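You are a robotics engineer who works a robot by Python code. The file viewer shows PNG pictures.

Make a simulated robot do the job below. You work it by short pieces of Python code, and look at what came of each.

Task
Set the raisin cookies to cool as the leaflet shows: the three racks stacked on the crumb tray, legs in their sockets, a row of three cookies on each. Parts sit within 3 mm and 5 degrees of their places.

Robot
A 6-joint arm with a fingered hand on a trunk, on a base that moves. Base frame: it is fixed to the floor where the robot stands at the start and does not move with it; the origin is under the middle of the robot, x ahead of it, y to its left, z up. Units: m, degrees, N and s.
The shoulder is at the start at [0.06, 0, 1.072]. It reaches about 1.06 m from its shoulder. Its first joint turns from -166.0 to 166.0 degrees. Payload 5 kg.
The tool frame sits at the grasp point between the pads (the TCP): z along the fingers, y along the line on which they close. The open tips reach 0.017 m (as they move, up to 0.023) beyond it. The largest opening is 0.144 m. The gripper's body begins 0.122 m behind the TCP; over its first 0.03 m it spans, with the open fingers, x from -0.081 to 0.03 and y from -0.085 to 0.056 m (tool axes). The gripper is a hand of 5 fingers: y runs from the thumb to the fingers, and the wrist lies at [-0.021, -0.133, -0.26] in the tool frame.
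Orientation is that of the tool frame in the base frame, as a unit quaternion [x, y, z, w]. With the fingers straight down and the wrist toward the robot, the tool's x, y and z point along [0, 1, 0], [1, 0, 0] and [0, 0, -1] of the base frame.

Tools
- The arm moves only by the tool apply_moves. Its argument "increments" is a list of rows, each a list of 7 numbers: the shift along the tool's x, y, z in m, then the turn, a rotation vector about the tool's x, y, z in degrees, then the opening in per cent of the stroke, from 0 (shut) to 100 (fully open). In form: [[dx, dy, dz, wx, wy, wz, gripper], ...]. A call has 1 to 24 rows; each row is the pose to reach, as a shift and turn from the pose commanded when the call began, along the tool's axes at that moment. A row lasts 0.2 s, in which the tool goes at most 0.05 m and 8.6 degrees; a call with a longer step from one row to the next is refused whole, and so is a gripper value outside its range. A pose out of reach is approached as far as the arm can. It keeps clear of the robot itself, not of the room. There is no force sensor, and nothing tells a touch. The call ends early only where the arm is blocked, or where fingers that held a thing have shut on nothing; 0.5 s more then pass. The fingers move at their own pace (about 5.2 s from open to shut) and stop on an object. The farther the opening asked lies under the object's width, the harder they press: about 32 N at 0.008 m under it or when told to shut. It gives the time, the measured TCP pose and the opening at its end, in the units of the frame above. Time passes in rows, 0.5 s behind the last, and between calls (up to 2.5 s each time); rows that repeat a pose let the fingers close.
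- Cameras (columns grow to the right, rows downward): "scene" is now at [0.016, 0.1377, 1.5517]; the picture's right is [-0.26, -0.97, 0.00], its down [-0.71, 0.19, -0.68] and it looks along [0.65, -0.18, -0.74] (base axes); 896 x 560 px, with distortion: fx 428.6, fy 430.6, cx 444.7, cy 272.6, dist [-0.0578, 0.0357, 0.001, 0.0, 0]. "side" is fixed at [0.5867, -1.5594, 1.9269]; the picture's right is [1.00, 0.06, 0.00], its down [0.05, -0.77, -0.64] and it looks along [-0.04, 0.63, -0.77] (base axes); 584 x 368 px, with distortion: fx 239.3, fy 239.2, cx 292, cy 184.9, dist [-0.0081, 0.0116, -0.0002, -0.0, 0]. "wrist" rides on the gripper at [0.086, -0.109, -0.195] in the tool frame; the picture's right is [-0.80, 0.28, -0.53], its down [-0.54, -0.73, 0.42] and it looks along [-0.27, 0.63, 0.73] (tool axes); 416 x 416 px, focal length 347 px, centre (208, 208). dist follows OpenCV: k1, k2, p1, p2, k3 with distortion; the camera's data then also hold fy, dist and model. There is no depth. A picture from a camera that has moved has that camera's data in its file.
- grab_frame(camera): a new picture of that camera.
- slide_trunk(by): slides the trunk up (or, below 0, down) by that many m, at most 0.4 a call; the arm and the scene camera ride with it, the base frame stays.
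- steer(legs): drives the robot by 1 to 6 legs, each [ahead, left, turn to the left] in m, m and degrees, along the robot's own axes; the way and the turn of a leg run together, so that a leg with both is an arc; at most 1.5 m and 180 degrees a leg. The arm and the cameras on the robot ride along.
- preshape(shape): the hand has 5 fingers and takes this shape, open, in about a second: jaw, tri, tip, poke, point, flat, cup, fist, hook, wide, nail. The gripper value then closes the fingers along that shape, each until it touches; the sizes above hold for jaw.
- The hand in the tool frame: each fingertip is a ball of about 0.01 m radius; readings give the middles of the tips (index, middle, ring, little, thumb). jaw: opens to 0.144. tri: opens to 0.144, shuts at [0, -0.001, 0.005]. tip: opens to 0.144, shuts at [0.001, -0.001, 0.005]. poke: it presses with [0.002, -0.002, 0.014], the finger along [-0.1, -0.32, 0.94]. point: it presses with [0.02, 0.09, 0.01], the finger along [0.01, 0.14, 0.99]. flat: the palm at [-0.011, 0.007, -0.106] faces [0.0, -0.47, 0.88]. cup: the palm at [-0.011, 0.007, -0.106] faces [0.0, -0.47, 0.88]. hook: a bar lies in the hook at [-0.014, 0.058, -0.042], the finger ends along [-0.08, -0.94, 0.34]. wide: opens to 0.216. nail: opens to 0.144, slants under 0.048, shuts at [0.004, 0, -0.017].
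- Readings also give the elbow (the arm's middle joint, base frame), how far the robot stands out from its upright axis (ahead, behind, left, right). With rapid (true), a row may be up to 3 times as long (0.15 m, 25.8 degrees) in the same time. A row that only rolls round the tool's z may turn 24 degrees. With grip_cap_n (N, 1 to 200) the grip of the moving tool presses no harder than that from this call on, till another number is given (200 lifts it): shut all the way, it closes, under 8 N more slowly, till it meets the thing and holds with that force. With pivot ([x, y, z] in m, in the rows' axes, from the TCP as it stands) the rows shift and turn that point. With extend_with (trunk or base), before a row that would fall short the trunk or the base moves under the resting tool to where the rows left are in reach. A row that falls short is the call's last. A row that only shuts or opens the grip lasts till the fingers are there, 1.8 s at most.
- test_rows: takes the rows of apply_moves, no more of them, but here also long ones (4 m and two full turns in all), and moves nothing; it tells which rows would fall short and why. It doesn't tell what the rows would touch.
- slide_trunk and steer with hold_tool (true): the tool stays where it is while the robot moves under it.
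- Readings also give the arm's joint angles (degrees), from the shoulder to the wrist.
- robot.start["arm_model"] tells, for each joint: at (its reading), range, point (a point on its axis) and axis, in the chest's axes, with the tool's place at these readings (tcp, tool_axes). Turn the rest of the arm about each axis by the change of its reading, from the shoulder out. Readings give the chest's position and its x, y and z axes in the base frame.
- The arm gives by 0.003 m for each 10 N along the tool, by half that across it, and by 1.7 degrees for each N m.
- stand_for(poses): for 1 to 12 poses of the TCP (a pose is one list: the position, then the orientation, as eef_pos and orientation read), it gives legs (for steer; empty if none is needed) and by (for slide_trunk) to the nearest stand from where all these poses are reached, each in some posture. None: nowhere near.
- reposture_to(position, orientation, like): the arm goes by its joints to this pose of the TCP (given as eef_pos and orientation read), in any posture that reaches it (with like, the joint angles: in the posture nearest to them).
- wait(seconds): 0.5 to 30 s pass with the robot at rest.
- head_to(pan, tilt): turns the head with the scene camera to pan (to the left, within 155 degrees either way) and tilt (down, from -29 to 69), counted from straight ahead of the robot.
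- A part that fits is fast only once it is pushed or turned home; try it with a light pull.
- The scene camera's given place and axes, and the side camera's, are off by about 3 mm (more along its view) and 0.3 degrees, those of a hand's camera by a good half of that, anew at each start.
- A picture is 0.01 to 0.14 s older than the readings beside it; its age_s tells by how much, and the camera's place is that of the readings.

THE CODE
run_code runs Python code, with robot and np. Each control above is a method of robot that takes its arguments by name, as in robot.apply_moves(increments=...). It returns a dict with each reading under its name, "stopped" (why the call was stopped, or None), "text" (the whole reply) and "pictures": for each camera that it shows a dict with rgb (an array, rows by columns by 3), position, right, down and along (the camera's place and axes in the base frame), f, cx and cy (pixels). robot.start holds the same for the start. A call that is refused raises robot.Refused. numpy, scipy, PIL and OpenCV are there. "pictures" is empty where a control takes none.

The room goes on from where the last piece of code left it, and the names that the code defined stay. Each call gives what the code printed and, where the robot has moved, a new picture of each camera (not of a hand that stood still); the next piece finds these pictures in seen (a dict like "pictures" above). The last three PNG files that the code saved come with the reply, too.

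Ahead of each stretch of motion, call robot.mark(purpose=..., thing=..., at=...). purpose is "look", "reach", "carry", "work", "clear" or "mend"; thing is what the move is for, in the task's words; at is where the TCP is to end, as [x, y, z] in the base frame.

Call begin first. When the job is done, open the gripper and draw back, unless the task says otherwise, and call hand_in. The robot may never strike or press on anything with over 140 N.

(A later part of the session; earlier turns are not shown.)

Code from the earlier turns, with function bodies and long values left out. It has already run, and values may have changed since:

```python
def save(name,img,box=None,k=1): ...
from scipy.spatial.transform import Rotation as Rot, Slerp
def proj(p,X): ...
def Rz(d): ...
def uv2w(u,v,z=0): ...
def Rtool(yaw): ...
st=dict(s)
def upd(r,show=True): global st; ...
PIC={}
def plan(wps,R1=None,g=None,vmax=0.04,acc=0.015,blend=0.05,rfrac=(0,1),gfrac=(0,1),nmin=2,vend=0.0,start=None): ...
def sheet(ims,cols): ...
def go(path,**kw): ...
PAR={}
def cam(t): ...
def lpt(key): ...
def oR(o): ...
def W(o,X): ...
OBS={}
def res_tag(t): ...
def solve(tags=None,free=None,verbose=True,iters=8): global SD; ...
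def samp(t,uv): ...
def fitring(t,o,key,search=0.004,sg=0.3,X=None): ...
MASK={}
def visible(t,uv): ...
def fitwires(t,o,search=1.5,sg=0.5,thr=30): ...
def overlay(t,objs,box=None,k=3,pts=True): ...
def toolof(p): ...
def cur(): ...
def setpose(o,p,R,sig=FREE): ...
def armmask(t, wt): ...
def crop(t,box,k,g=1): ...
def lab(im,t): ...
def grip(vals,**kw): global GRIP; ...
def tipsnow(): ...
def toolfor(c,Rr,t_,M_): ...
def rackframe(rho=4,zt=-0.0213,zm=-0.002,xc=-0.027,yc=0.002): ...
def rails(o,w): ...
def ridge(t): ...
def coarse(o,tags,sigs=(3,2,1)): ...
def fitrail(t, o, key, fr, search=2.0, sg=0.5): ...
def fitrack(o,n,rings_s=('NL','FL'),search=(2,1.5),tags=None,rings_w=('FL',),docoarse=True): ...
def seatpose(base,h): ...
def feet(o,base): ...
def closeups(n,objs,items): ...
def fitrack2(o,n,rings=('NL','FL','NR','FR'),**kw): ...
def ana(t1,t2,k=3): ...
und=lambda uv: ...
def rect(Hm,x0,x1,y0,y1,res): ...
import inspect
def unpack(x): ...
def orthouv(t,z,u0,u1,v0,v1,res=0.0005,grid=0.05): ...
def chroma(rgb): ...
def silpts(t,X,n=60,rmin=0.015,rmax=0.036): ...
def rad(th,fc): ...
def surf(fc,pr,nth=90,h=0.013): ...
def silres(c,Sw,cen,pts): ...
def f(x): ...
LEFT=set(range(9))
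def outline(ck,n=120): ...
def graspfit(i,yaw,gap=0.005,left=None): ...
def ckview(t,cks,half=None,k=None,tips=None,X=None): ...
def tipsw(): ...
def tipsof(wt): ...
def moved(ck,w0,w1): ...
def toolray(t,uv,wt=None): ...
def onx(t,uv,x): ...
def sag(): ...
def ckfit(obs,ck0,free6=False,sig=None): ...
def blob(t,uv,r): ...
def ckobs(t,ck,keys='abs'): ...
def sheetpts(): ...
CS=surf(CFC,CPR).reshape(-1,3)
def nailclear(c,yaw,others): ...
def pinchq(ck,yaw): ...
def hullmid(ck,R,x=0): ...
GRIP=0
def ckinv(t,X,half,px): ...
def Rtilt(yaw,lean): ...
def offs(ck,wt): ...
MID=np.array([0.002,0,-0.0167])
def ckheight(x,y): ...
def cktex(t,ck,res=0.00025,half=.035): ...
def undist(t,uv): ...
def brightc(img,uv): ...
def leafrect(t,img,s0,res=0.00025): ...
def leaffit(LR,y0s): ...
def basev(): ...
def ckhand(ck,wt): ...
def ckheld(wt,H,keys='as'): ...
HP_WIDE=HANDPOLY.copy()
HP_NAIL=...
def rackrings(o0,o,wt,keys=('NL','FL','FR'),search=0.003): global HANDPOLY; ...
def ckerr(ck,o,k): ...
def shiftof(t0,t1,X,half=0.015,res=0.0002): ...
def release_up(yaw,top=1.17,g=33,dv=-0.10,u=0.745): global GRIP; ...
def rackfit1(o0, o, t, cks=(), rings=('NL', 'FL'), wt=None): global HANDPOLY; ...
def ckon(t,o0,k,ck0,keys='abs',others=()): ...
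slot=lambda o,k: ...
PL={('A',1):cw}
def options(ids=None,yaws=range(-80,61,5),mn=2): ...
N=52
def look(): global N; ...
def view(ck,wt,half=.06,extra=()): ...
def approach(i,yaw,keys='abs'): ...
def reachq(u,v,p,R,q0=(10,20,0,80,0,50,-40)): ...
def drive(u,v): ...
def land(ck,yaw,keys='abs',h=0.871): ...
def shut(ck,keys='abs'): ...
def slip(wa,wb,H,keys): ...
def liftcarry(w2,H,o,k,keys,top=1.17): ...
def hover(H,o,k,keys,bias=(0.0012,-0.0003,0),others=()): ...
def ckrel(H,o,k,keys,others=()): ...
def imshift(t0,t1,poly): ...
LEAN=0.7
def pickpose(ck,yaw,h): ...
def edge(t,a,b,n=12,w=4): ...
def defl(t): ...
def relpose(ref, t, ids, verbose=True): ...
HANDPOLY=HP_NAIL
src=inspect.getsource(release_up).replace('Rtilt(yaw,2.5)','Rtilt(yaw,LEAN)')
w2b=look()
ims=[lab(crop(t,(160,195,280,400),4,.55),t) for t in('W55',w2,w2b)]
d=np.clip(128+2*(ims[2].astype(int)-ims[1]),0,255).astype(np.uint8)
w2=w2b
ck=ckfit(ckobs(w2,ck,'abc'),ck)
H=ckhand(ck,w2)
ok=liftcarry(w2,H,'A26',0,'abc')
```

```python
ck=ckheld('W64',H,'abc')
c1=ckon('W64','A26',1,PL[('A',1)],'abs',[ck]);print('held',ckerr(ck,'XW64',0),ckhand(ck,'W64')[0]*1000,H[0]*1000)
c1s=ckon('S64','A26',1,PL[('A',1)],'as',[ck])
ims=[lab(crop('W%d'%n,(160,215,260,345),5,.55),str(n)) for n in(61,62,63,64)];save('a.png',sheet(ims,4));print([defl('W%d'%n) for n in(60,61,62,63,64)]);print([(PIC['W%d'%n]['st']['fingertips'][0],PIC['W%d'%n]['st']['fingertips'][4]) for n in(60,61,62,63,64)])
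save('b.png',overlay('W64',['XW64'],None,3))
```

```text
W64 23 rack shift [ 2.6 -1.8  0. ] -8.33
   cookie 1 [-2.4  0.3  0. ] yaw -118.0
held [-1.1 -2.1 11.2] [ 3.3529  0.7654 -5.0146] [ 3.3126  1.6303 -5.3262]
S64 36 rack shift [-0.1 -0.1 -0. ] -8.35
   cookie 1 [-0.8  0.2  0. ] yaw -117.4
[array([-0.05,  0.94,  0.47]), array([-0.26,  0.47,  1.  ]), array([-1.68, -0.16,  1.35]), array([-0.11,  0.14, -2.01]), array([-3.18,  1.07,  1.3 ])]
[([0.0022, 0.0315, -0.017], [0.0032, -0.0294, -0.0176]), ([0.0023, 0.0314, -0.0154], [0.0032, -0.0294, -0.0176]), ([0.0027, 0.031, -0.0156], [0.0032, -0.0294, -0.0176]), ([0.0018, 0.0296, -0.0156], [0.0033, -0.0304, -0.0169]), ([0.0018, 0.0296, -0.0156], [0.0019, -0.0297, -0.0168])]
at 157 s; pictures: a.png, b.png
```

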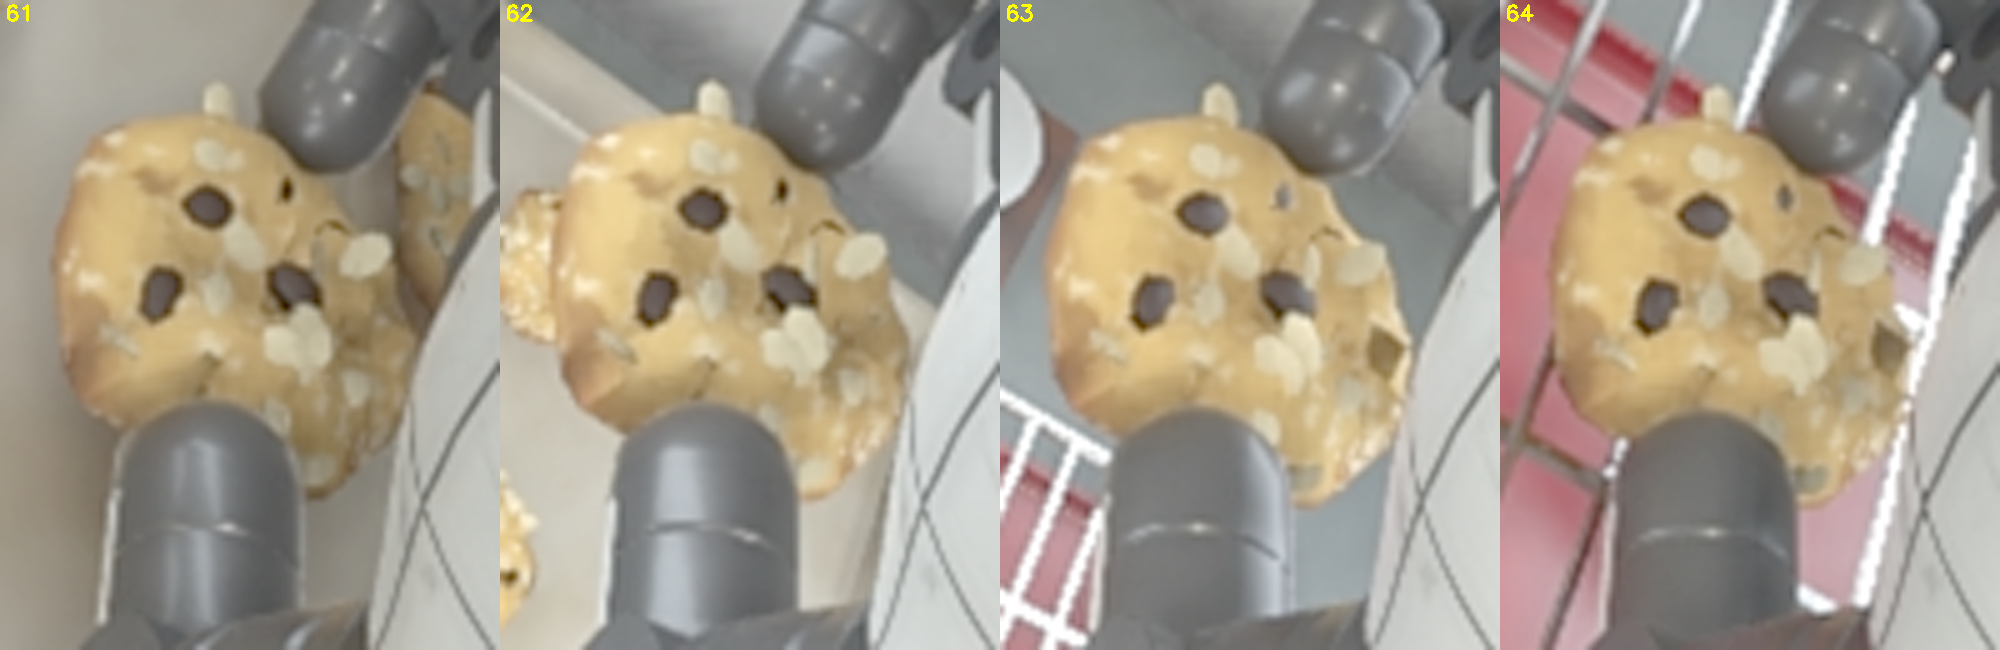

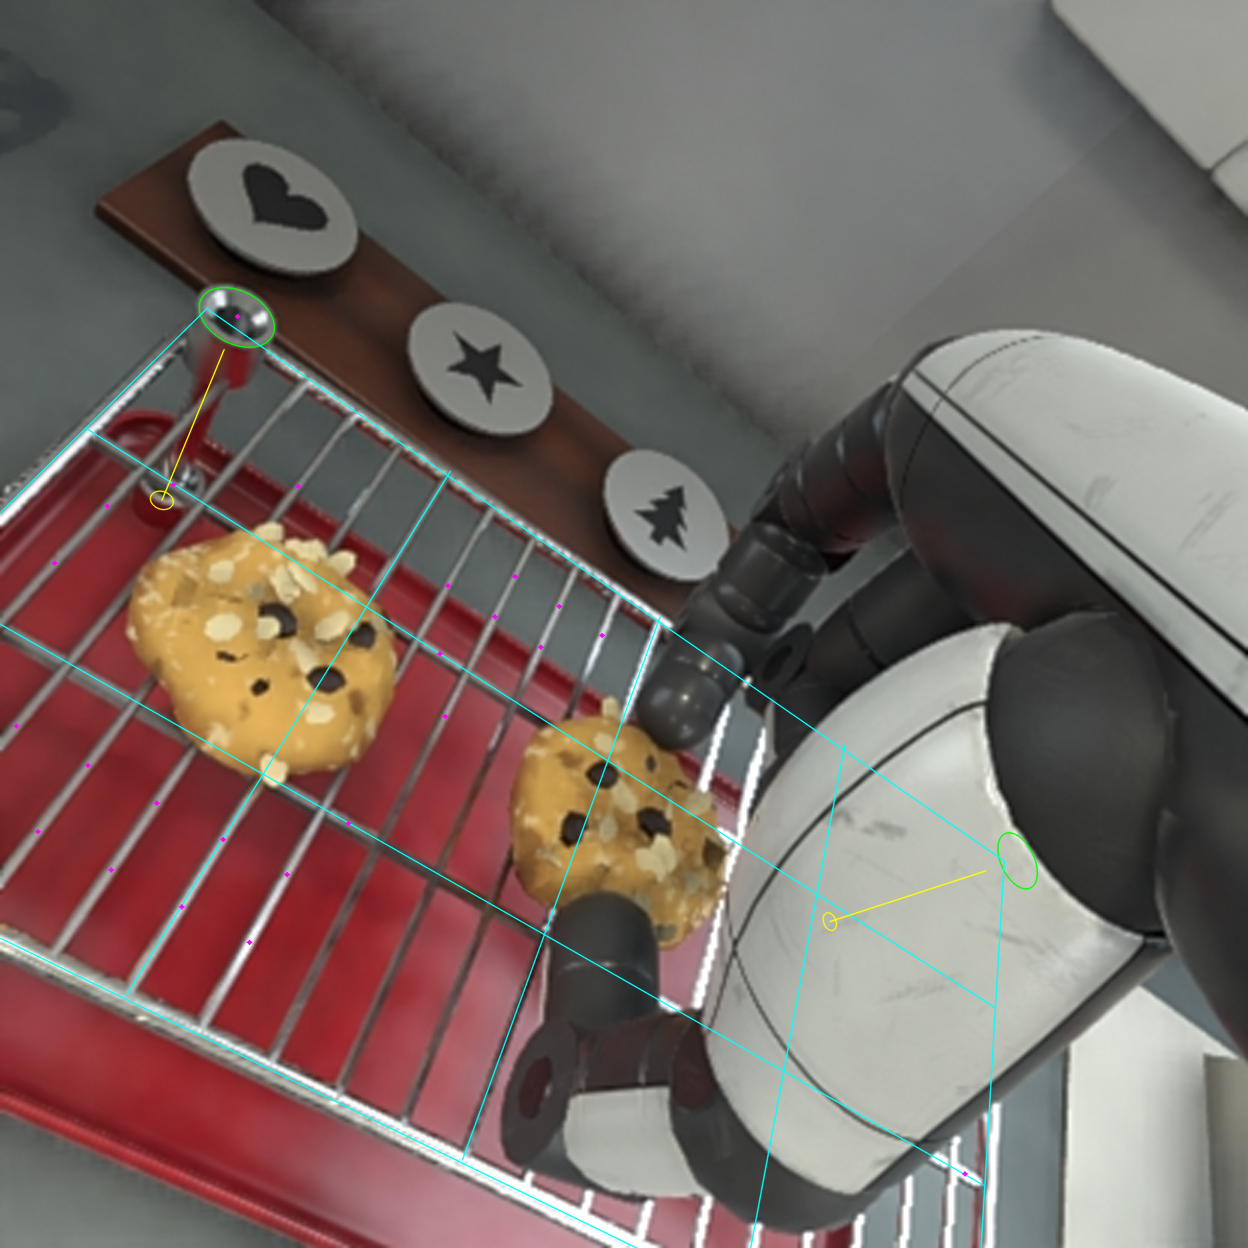

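```python
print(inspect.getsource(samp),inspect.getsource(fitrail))
def tie(t,o0,cks=(),rings=('NL','FL','FR','NR'),thr=14):
    # correct the noisy pose of picture t by the resting rack o0
    global HANDPOLY
    from scipy.spatial import ConvexHull
    HANDPOLY=HP_NAIL if PIC[t]['st'].get('shape')=='nail' else HP_WIDE;o='X'+t
    setpose(o,PAR['o_'+o0][:3],oR(o0),[.0015,.0015,.0008,.004,.004,.004] if t[0]=='W' else [.002,.002,.0003,.001,.001,.003]);MASK[t]=[]
    if t[0]=='S': armmask(t,'W'+t[1:])
    for ck in cks: uv=proj(cam(t),(CS*1.2)@ck[1].T+ck[0]);MASK[t].append(uv[ConvexHull(uv).vertices])
    OBS[t]={}
    for sr in((3.5,2,1.5) if t[0]=='W' else(1.5,1.2)):
        n=fitwires(t,o,sr,sg=0.5,thr=thr)
        for k in rings:
            X=W(o,lpt(('ring',k)))
            if visible(t,proj(cam(t),X+np.array([[.007,0,0],[-.007,0,0],[0,.007,0],[0,-.007,0]]))).all(): fitring(t,o,('ring',k),0.004 if sr>3 else .002,0.5)
        if t[0]=='W' and sr<3:
            for key in [('R',1),('R',-1)]: fitrail(t,o,key,(np.arange(1,18)+.5)/20)
        solve([t],['o_'+o],verbose=False)
    res=np.concatenate(res_tag(t));Q=oR(o0)@oR(o).T;d=PAR['o_'+o0][:3]-Q@PAR['o_'+o][:3];p=PIC[t];p0=toolof(p)[0] if t[0]=='W' else PAR['o_'+o0][:3]
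    p['position']=Q@p['position']+d
    for k in('right','down','along','R0'): p[k]=Q@p[k]
    print(t,'tied',n,len(res),'med res',np.median(abs(res)).round(2),'moved',((Q@p0+d-p0)*1000).round(1),np.degrees(Rot.from_matrix(Q).as_rotvec()).round(2));setpose(o,PAR['o_'+o0][:3],oR(o0))
def ckrest(t,o,k,ck0,keys='abs'):
    ck0=(np.r_[ck0[0][:2],slot(o,k)[2]],Rz(ckyaw(ck0)))
    for _ in range(2): ck0=ckfit(ckobs(t,ck0,keys),ck0)
    print('   cookie',k,ckerr(ck0,o,k),'yaw',round(ckyaw(ck0),1));return ck0
ckyaw=lambda ck:float(np.degrees(np.arctan2(ck[1][1,0],ck[1][0,0])))
setpose('A',PAR['o_A26'][:3],Rz(-8.35))
tie('W64','A',[ck,c1]);c1=ckrest('W64','A',1,c1);ck=ckheld('W64',H,'abc');print('held',ckerr(ck,'A',0))
tie('W52','A',[c1]);ckrest('W52','A',1,c1)
save('b.png',overlay('W64',['XW64'],None,3))
```

```text
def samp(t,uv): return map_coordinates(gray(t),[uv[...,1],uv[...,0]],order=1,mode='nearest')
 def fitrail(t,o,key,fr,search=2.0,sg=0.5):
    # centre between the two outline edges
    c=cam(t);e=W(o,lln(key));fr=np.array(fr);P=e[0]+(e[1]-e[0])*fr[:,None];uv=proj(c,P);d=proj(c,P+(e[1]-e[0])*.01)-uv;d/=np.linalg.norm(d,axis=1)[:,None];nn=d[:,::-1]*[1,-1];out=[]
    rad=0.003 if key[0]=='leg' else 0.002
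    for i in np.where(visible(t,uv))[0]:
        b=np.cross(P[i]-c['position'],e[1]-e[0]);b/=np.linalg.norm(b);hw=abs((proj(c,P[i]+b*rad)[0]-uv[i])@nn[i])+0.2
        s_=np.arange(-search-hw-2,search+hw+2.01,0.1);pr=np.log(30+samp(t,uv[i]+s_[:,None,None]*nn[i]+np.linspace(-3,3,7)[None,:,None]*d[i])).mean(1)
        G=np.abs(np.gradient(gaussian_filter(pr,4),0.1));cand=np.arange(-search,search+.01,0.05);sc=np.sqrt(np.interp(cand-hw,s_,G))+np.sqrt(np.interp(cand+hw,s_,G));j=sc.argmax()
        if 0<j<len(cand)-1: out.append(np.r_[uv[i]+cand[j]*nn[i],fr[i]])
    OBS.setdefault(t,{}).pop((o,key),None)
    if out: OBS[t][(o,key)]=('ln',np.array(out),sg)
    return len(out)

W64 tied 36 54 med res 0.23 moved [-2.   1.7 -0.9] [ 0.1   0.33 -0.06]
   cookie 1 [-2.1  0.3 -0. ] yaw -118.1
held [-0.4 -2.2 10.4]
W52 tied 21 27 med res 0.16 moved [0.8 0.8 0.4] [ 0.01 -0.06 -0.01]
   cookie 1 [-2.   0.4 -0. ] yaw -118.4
at 157 s; pictures: b.png
```

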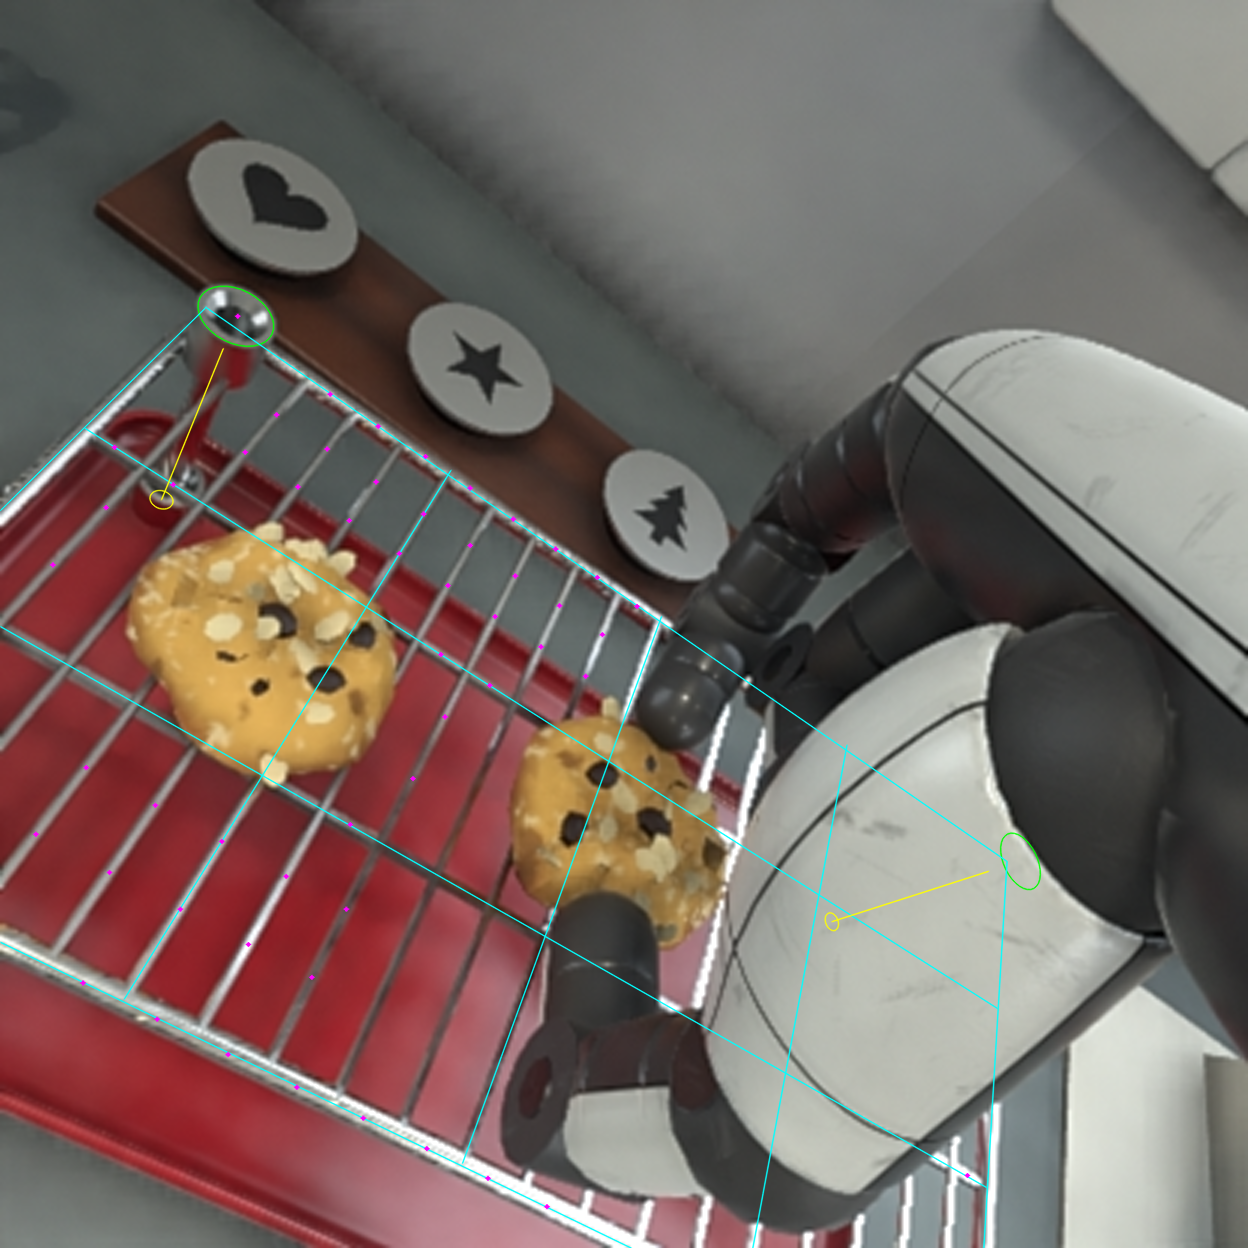

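```python
def shift(o,ds,g=None,**kw):
    # rows given in the rack's axes, mm
    global GRIP
    R=cur()[1];gs=[GRIP]*len(ds) if g is None else (g if isinstance(g,list) else [g]*len(ds))
    r=upd(robot.apply_moves(increments=[[*(R.T@oR(o)@np.array(d)/1000).tolist(),0,0,0,float(x)] for d,x in zip(ds,gs)],**kw),show=False);GRIP=gs[-1];print('t',r['t'],r['stopped'],r['grip_width']);return r
def placed(o): return [c for (oo,k),c in PL.items() if oo==o]
def ckrel(H,o,k,keys,others=()):
    wt=look();ck=ckheld(wt,H,keys);tie(wt,o,[ck]+list(PL.values()));ck=ckheld(wt,H,keys);e=ckerr(ck,o,k);print(wt,'cookie off',e);globals()['CKH']=ck
    save('a.png',overlay(wt,['X'+wt],None,2));return e
def setdown(e,o,bias=(0.8,-0.2)):
    dx,dy,dz=bias[0]-e[0],bias[1]-e[1],-e[2]-0.5;return shift(o,[(dx*.8,dy*.8,dz*.3),(dx,dy,dz*.65),(dx,dy,dz*.9),(dx,dy,dz)])
setdown(ckerr(ck,'A',0),'A');e=ckrel(H,'A',0,'abc')
```

```text
t 157.9 None 0.0395
W65 tied 37 55 med res 0.24 moved [-0.8  0.2 -1.6] [0.06 0.19 0.06]
W65 cookie off [ 1.7 -0.4  0.3]
at 158 s; pictures: scene, wrist, side, a.png
```

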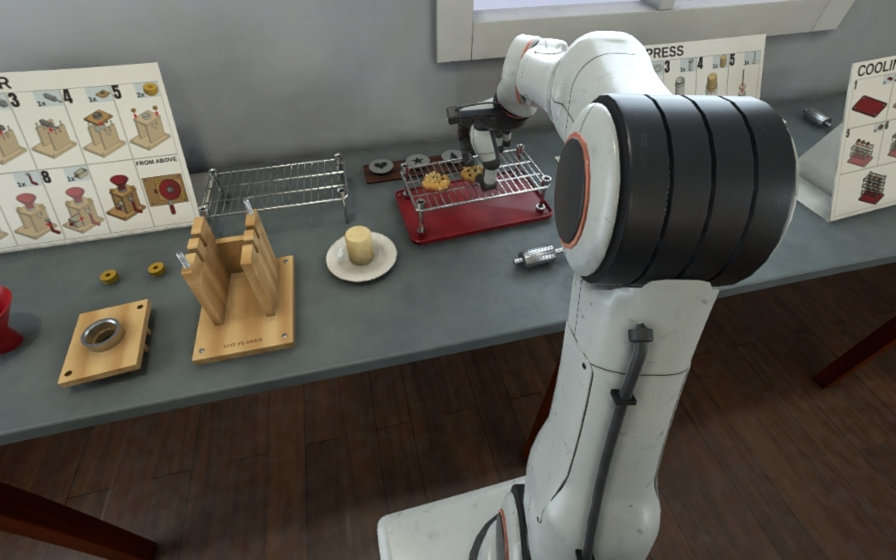

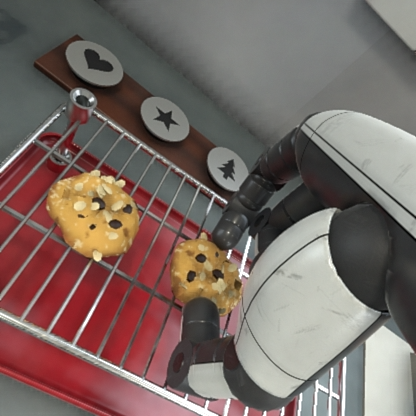

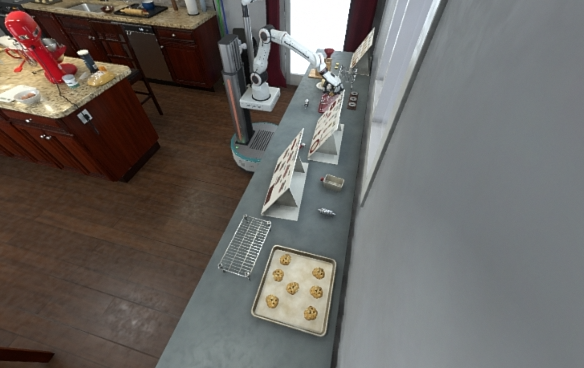

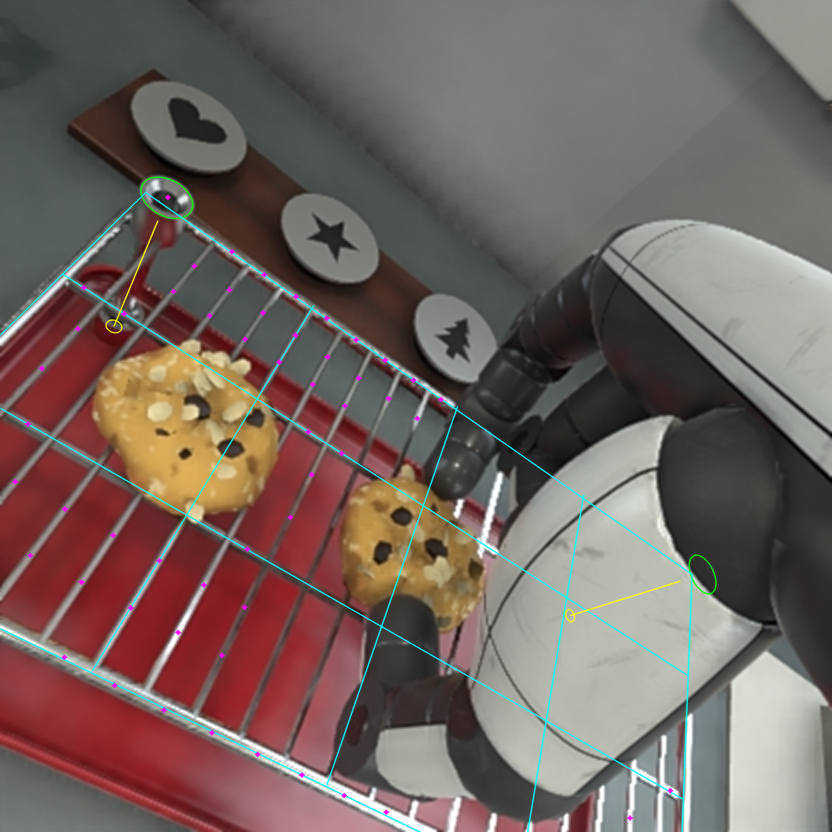

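```python
def letgo(o,k,keys):
    robot.mark(purpose='clear',thing='raisin cookie',at=cur()[0].tolist())
    grip([33],grip_cap_n=10);wt=look();tie(wt,o,[CKH]+list(PL.values()));ck=ckrest(wt,o,k,CKH,keys);print(offs(ck,wt));PL[(o,k)]=ck;save('b.png',sheet(view(ck,wt,.07),2));return ckerr(ck,o,k)
PL[('A',1)]=c1
e=letgo('A',0,'abc')
```

```text
t 159.4 None w 0.0451 [[0.0017, 0.0334, -0.0156], [-0.0115, -0.0052, -0.0682], [-0.0356, -0.0094, -0.0815], [-0.0517, -0.0115, -0.0905], [0.0021, -0.0354, -0.017]]
W66 tied 38 56 med res 0.29 moved [-0.8  0.2 -1.5] [0.11 0.29 0.06]
   cookie 0 [ 2.7 -0.5 -0. ] yaw 63.9
{'idx': np.float64(7.2), 'th': np.float64(13.6), 'lat': np.float64(1.4), 'h': array([11.7, 12.8])}
at 159 s; pictures: scene, wrist, side, b.png
```

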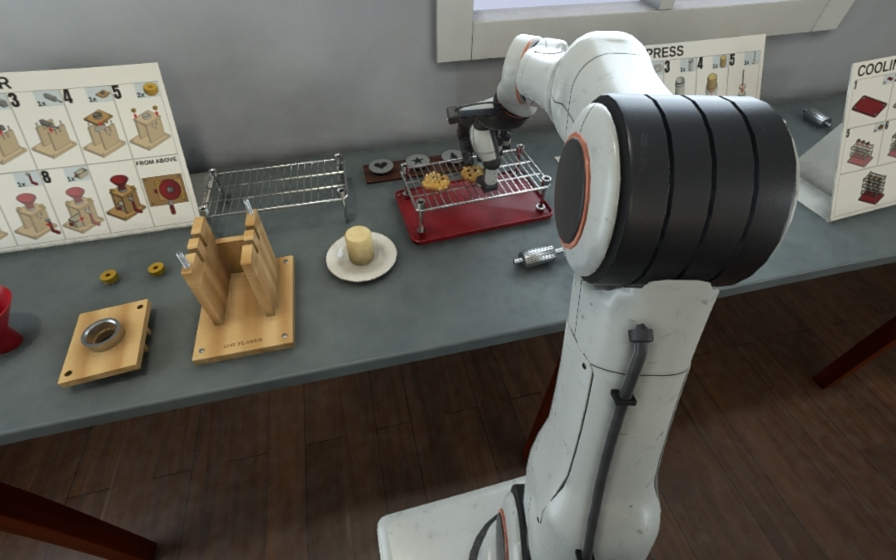

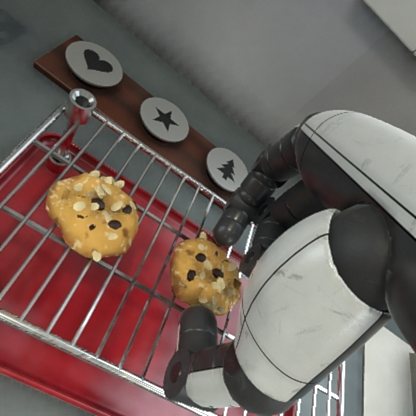

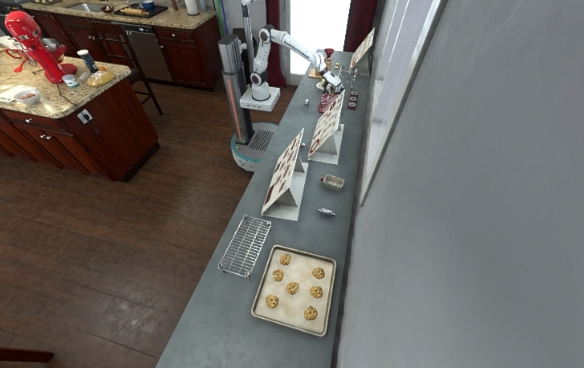

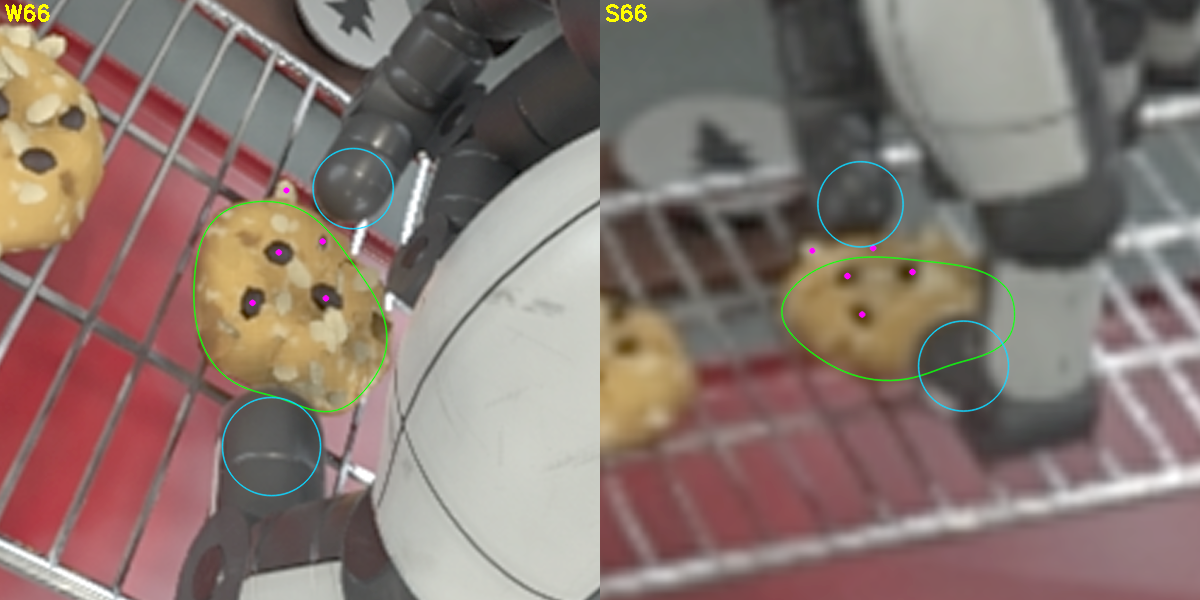

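```python
def nudge(o,k,d,keys):
    robot.mark(purpose='carry',thing='raisin cookie',at=(cur()[0]+oR(o)@np.array(d)/1000).tolist())
    shift(o,[np.array(d)*f for f in(.5,.85,1)]);wt=look();tie(wt,o,list(PL.values()));ck=ckrest(wt,o,k,PL[(o,k)],keys);print(offs(ck,wt));PL[(o,k)]=ck;save('b.png',sheet(view(ck,wt,.07),2));return ckerr(ck,o,k)
e=nudge('A',0,(-3.8,0.3,0.3),'abc')
```

```text
t 160.2 None 0.0447
W67 tied 38 56 med res 0.33 moved [ 0.4 -0.1  0.4] [0.1  0.19 0.11]
   cookie 0 [ 0.5 -0.5 -0. ] yaw 65.0
{'idx': np.float64(5.2), 'th': np.float64(15.4), 'lat': np.float64(0.2), 'h': array([12.9, 12.6])}
at 160 s; pictures: scene, wrist, side, b.png
```

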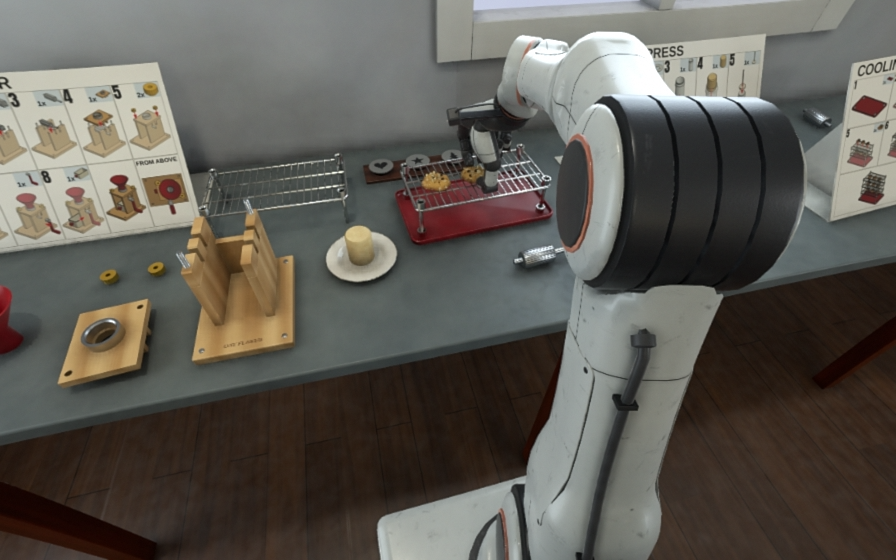

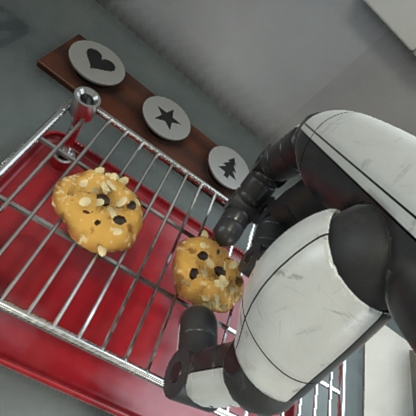

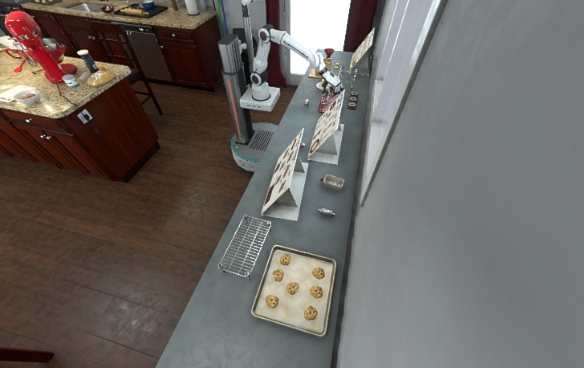

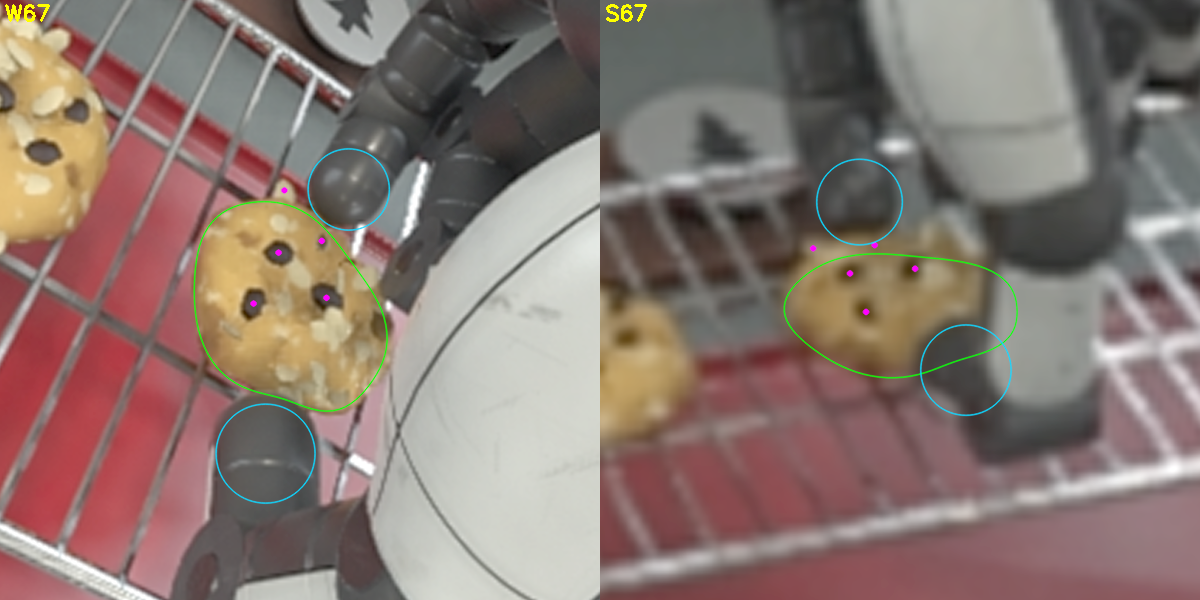

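```python
def straddle(o,k,keys,first=(3,0,1),h=0.015):
    ck=PL[(o,k)];pc,R=cur();pt,Rt=toolof(PIC['W%d'%N]);Ry=Rtool(-8.4)
    tg=ck[0]+[0,0,h]+Ry@[0,hullmid(ck,Ry)-0.002,0]-Rt@MID+(pc-pt);robot.mark(purpose='mend',thing='raisin cookie',at=tg.tolist())
    p1=pc+oR(o)@np.array(first)/1000
    go([(p1,R,GRIP)]+plan([p1+[0,0,.024],tg+[0,0,.022],tg],R,vmax=.025,acc=.008,blend=.01,start=(p1,R)));wt=look();tie(wt,o,list(PL.values()));ck=ckrest(wt,o,k,ck,keys);PL[(o,k)]=ck;o_=offs(ck,wt);print(o_);save('b.png',sheet(view(ck,wt,.07),2));return ckerr(ck,o,k),o_
e,o_=straddle('A',1,'abs')
```

```text
t 162.6 rows 10 pos [0.8061, 0.2513, 0.9342] err mm [ 1.1 -1.  -1.4] rot err [0.07 0.13 0.02] w 0.0447 q [6.8, 8.6, 0.0, 101.0, 0.4, 39.0, -26.3] chest [0.1398, 0.4097, 0.9509]
W68 tied 24 33 med res 0.31 moved [ 0.3 -0.2  0.6] [-0.09  0.14 -0.07]
   cookie 1 [-1.7 -0.2  0. ] yaw -120.1
{'idx': np.float64(8.6), 'th': np.float64(12.2), 'lat': np.float64(0.3), 'h': array([13.9, 13.8])}
at 163 s; pictures: scene, wrist, side, b.png
```

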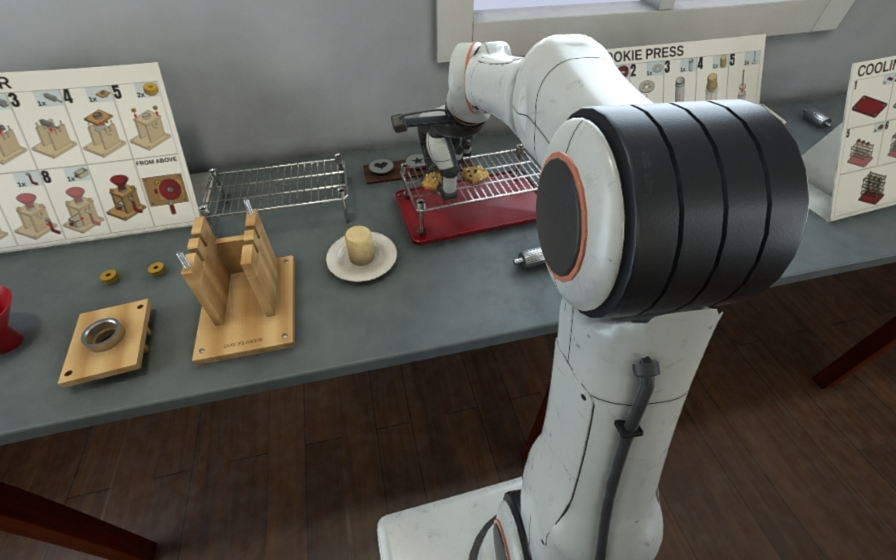

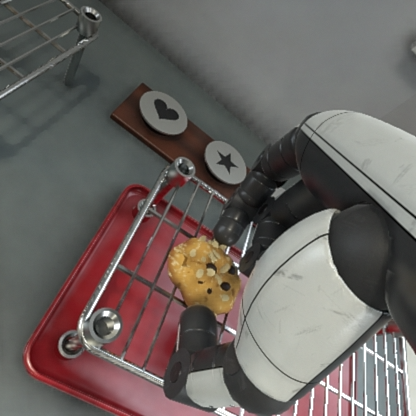

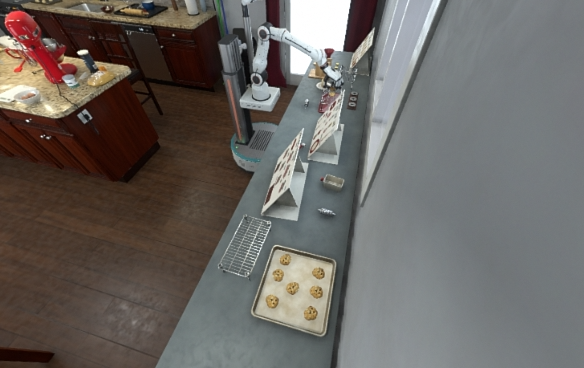

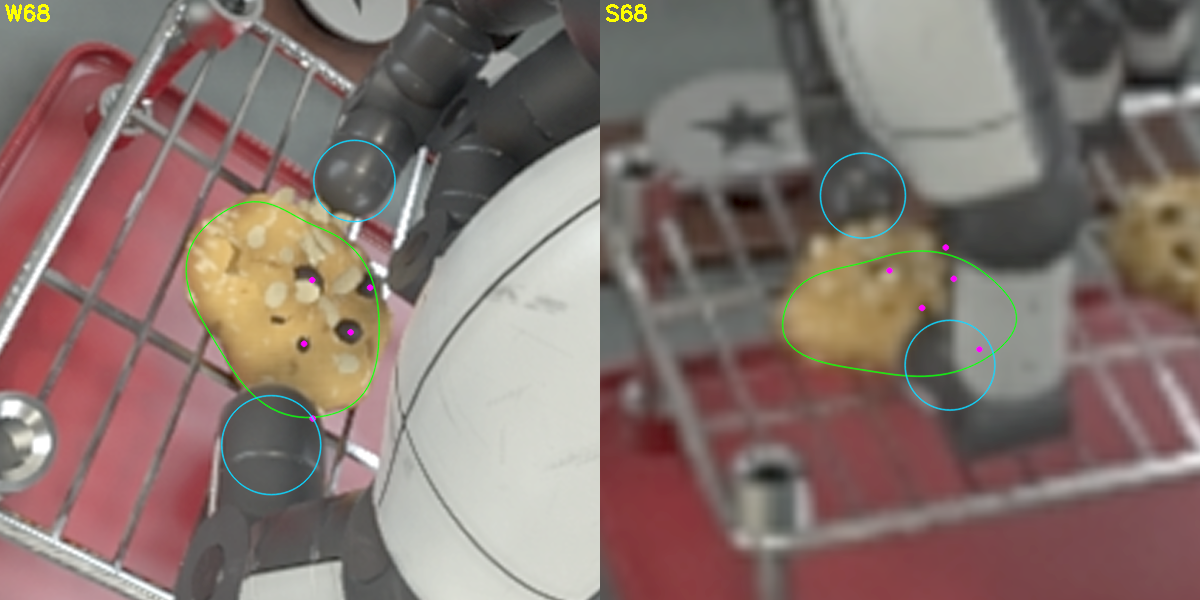

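```python
e=nudge('A',1,(4.3,0,0),'as')
```

```text
t 163.5 None 0.0447
W69 tied 23 33 med res 0.27 moved [-0.9  0.1 -0.1] [ 0.06  0.02 -0.08]
   cookie 1 [-2.2  0.6 -0. ] yaw -117.2
{'idx': np.float64(12.5), 'th': np.float64(8.3), 'lat': np.float64(-0.0), 'h': array([13.3, 12.9])}
at 164 s; pictures: scene, wrist, side, b.png
```

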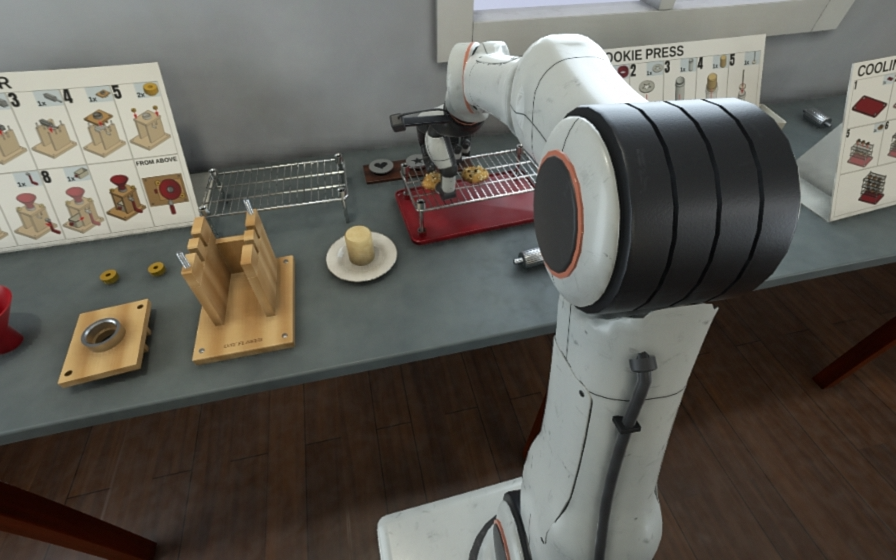

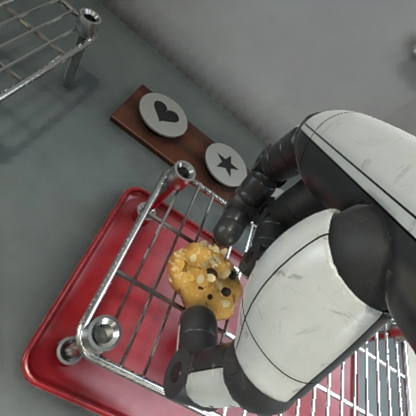

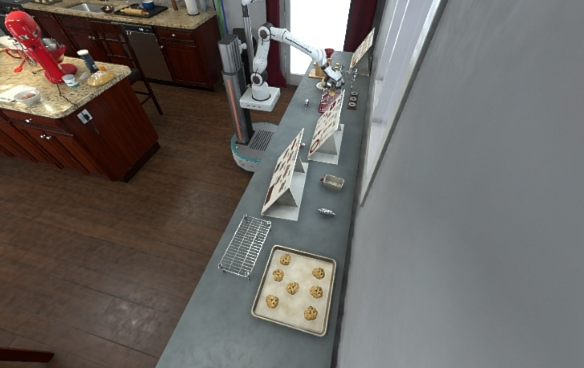

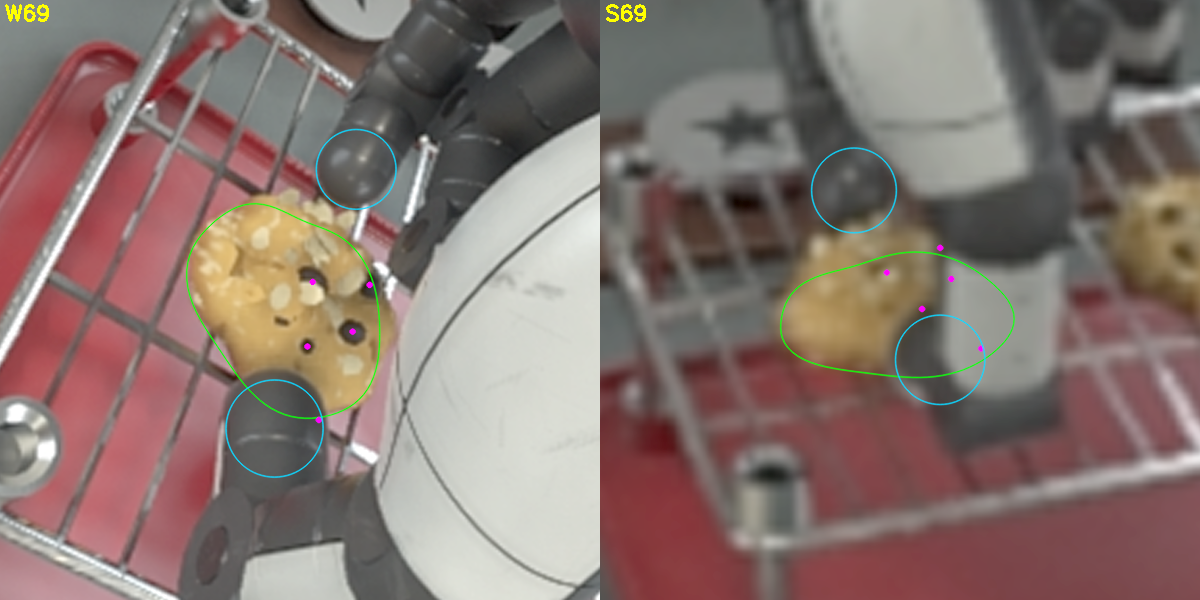

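```python
e=nudge('A',1,(2.4,-0.2,0),'as')
```

```text
t 164.6 None 0.0447
W70 tied 18 27 med res 0.37 moved [ 0.7  0.6 -0.9] [-0.02 -0.04 -0.06]
   cookie 1 [0.7 0.7 0. ] yaw -116.0
{'idx': np.float64(12.5), 'th': np.float64(8.3), 'lat': np.float64(-0.1), 'h': array([13.8, 13.5])}
at 165 s; pictures: scene, wrist, side, b.png
```

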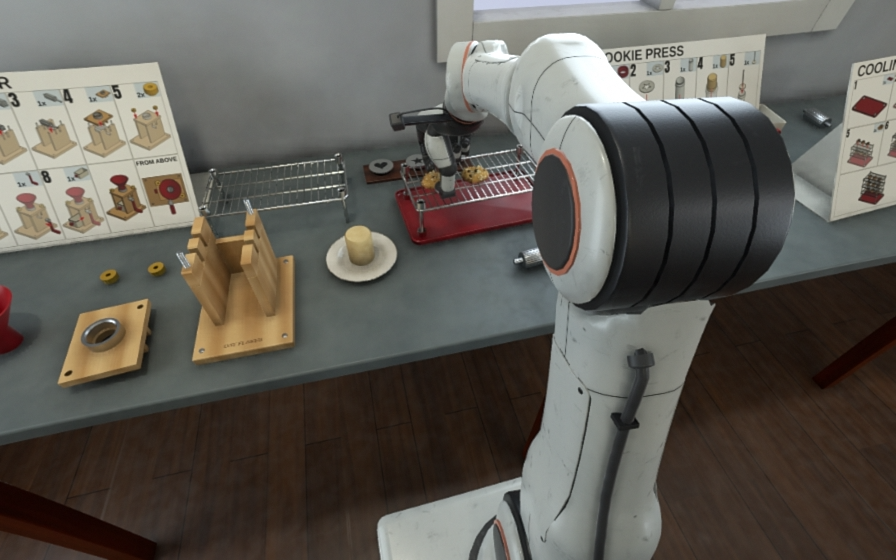

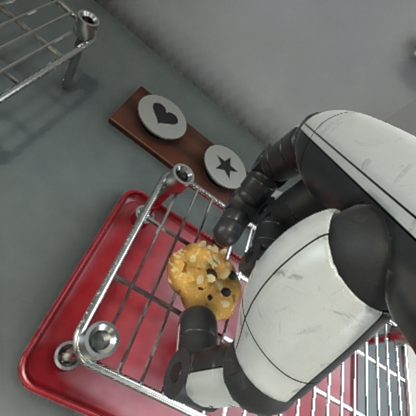

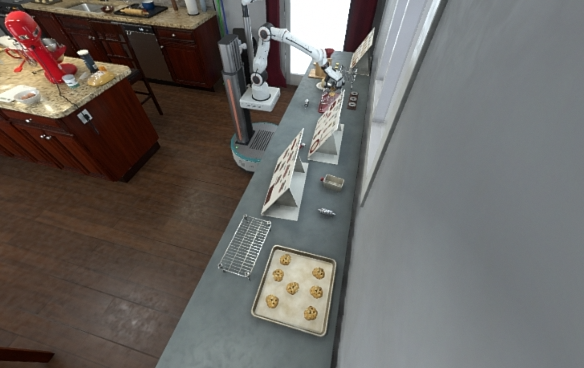

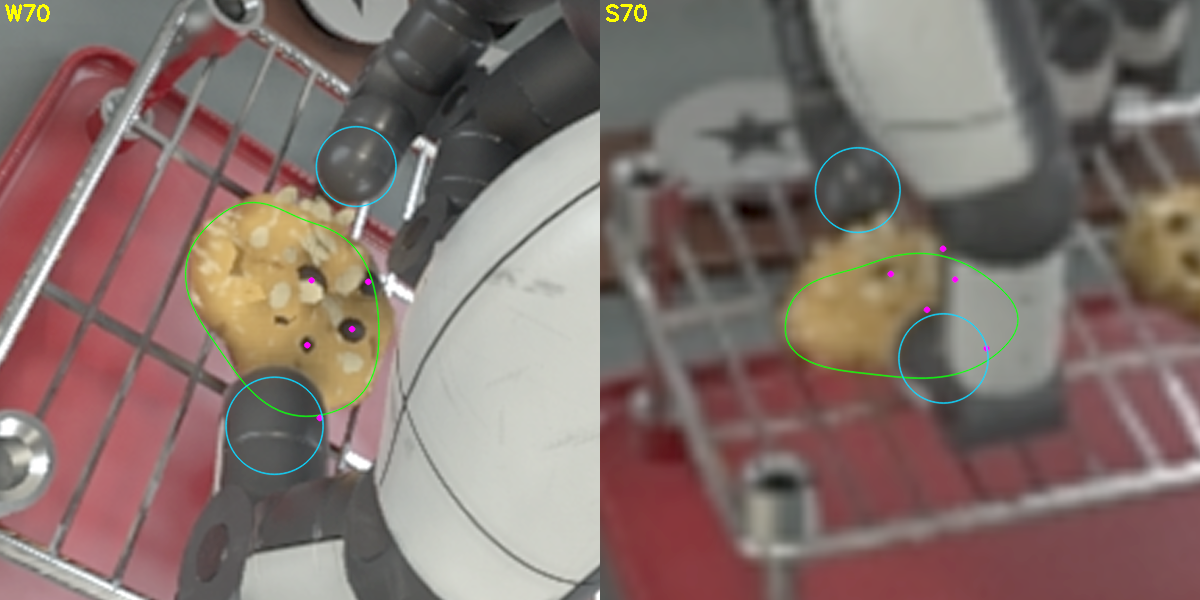

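```python
def rise(o,yaw,first=(0,0,1),top=1.17,dv=-0.10,u=0.735):
    p,R=cur();b=basev();end=uv2w(u,b[1]+dv,top);robot.mark(purpose='clear',thing='raisin cookie',at=end.tolist())
    p1=p+oR(o)@np.array(first)/1000
    r=go([(p1,R,GRIP)]+plan([p1+[0,0,.06],end],Rtilt(yaw,LEAN),vmax=0.045,acc=0.010,rfrac=(0.25,1),blend=0.035,start=(p1,R)));return look()
wt=rise('A',-22,(-3,0,0.5))
tie(wt,'A',list(PL.values()));save('b.png',sheet([ckview(t+wt[1:],placed('A'),half=.13,X=slot('A',0)) for t in 'WS'],2))
ckrest(wt,'A',1,PL[('A',1)]);ckrest('S%d'%N,'A',1,PL[('A',1)],'as');ckrest('S%d'%N,'A',0,PL[('A',0)],'abc')
options(mn=0)
```

```text
t 167.5 rows 13 pos [0.7867, 0.1745, 1.1703] err mm [-0.2  0.9  0.1] rot err [-0.26 -0.1  -0.09] w 0.0447 q [12.2, 10.2, 0.0, 66.0, -21.4, 77.7, -23.0] chest [0.1397, 0.4095, 0.9509]
W71 tied 87 116 med res 0.16 moved [-0.5 -0.4  0.6] [ 0.06 -0.08 -0.03]
   cookie 1 [ 0.7  0.3 -0. ] yaw -117.5
   cookie 1 [0.  0.5 0. ] yaw -114.7
   cookie 0 [ 0.7  0.1 -0. ] yaw 67.3
0 [ 0.752 -1.002] 
1 [ 0.739 -1.079] 40:(2,7|313)
2 [ 0.746 -1.186] 30:(0,11|81) 35:(2,11|86)
4 [ 0.814 -1.114] -80:(61,23|80) -75:(63,18|85) -70:(66,13|90) -65:(69,9|95) -60:(70,5|100) -55:(66,2|105) -50:(62,0|110)
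6 [ 0.909 -1.026] 35:(9,23|60) 40:(10,18|65) 45:(7,14|70) 50:(5,9|75) 55:(3,5|80) 60:(1,2|85)
7 [ 0.914 -1.105] -80:(22,0|311) -75:(18,3|316) 30:(1,26|61) 35:(4,22|66) 40:(8,17|71) 45:(12,12|76) 50:(16,8|81) 55:(21,4|86) 60:(25,1|91)
8 [ 0.908 -1.19 ] -65:(2,22|277) -60:(5,24|282) -55:(7,23|287) -50:(4,22|292) -45:(2,22|297)
at 168 s; pictures: scene, wrist, side, b.png
```

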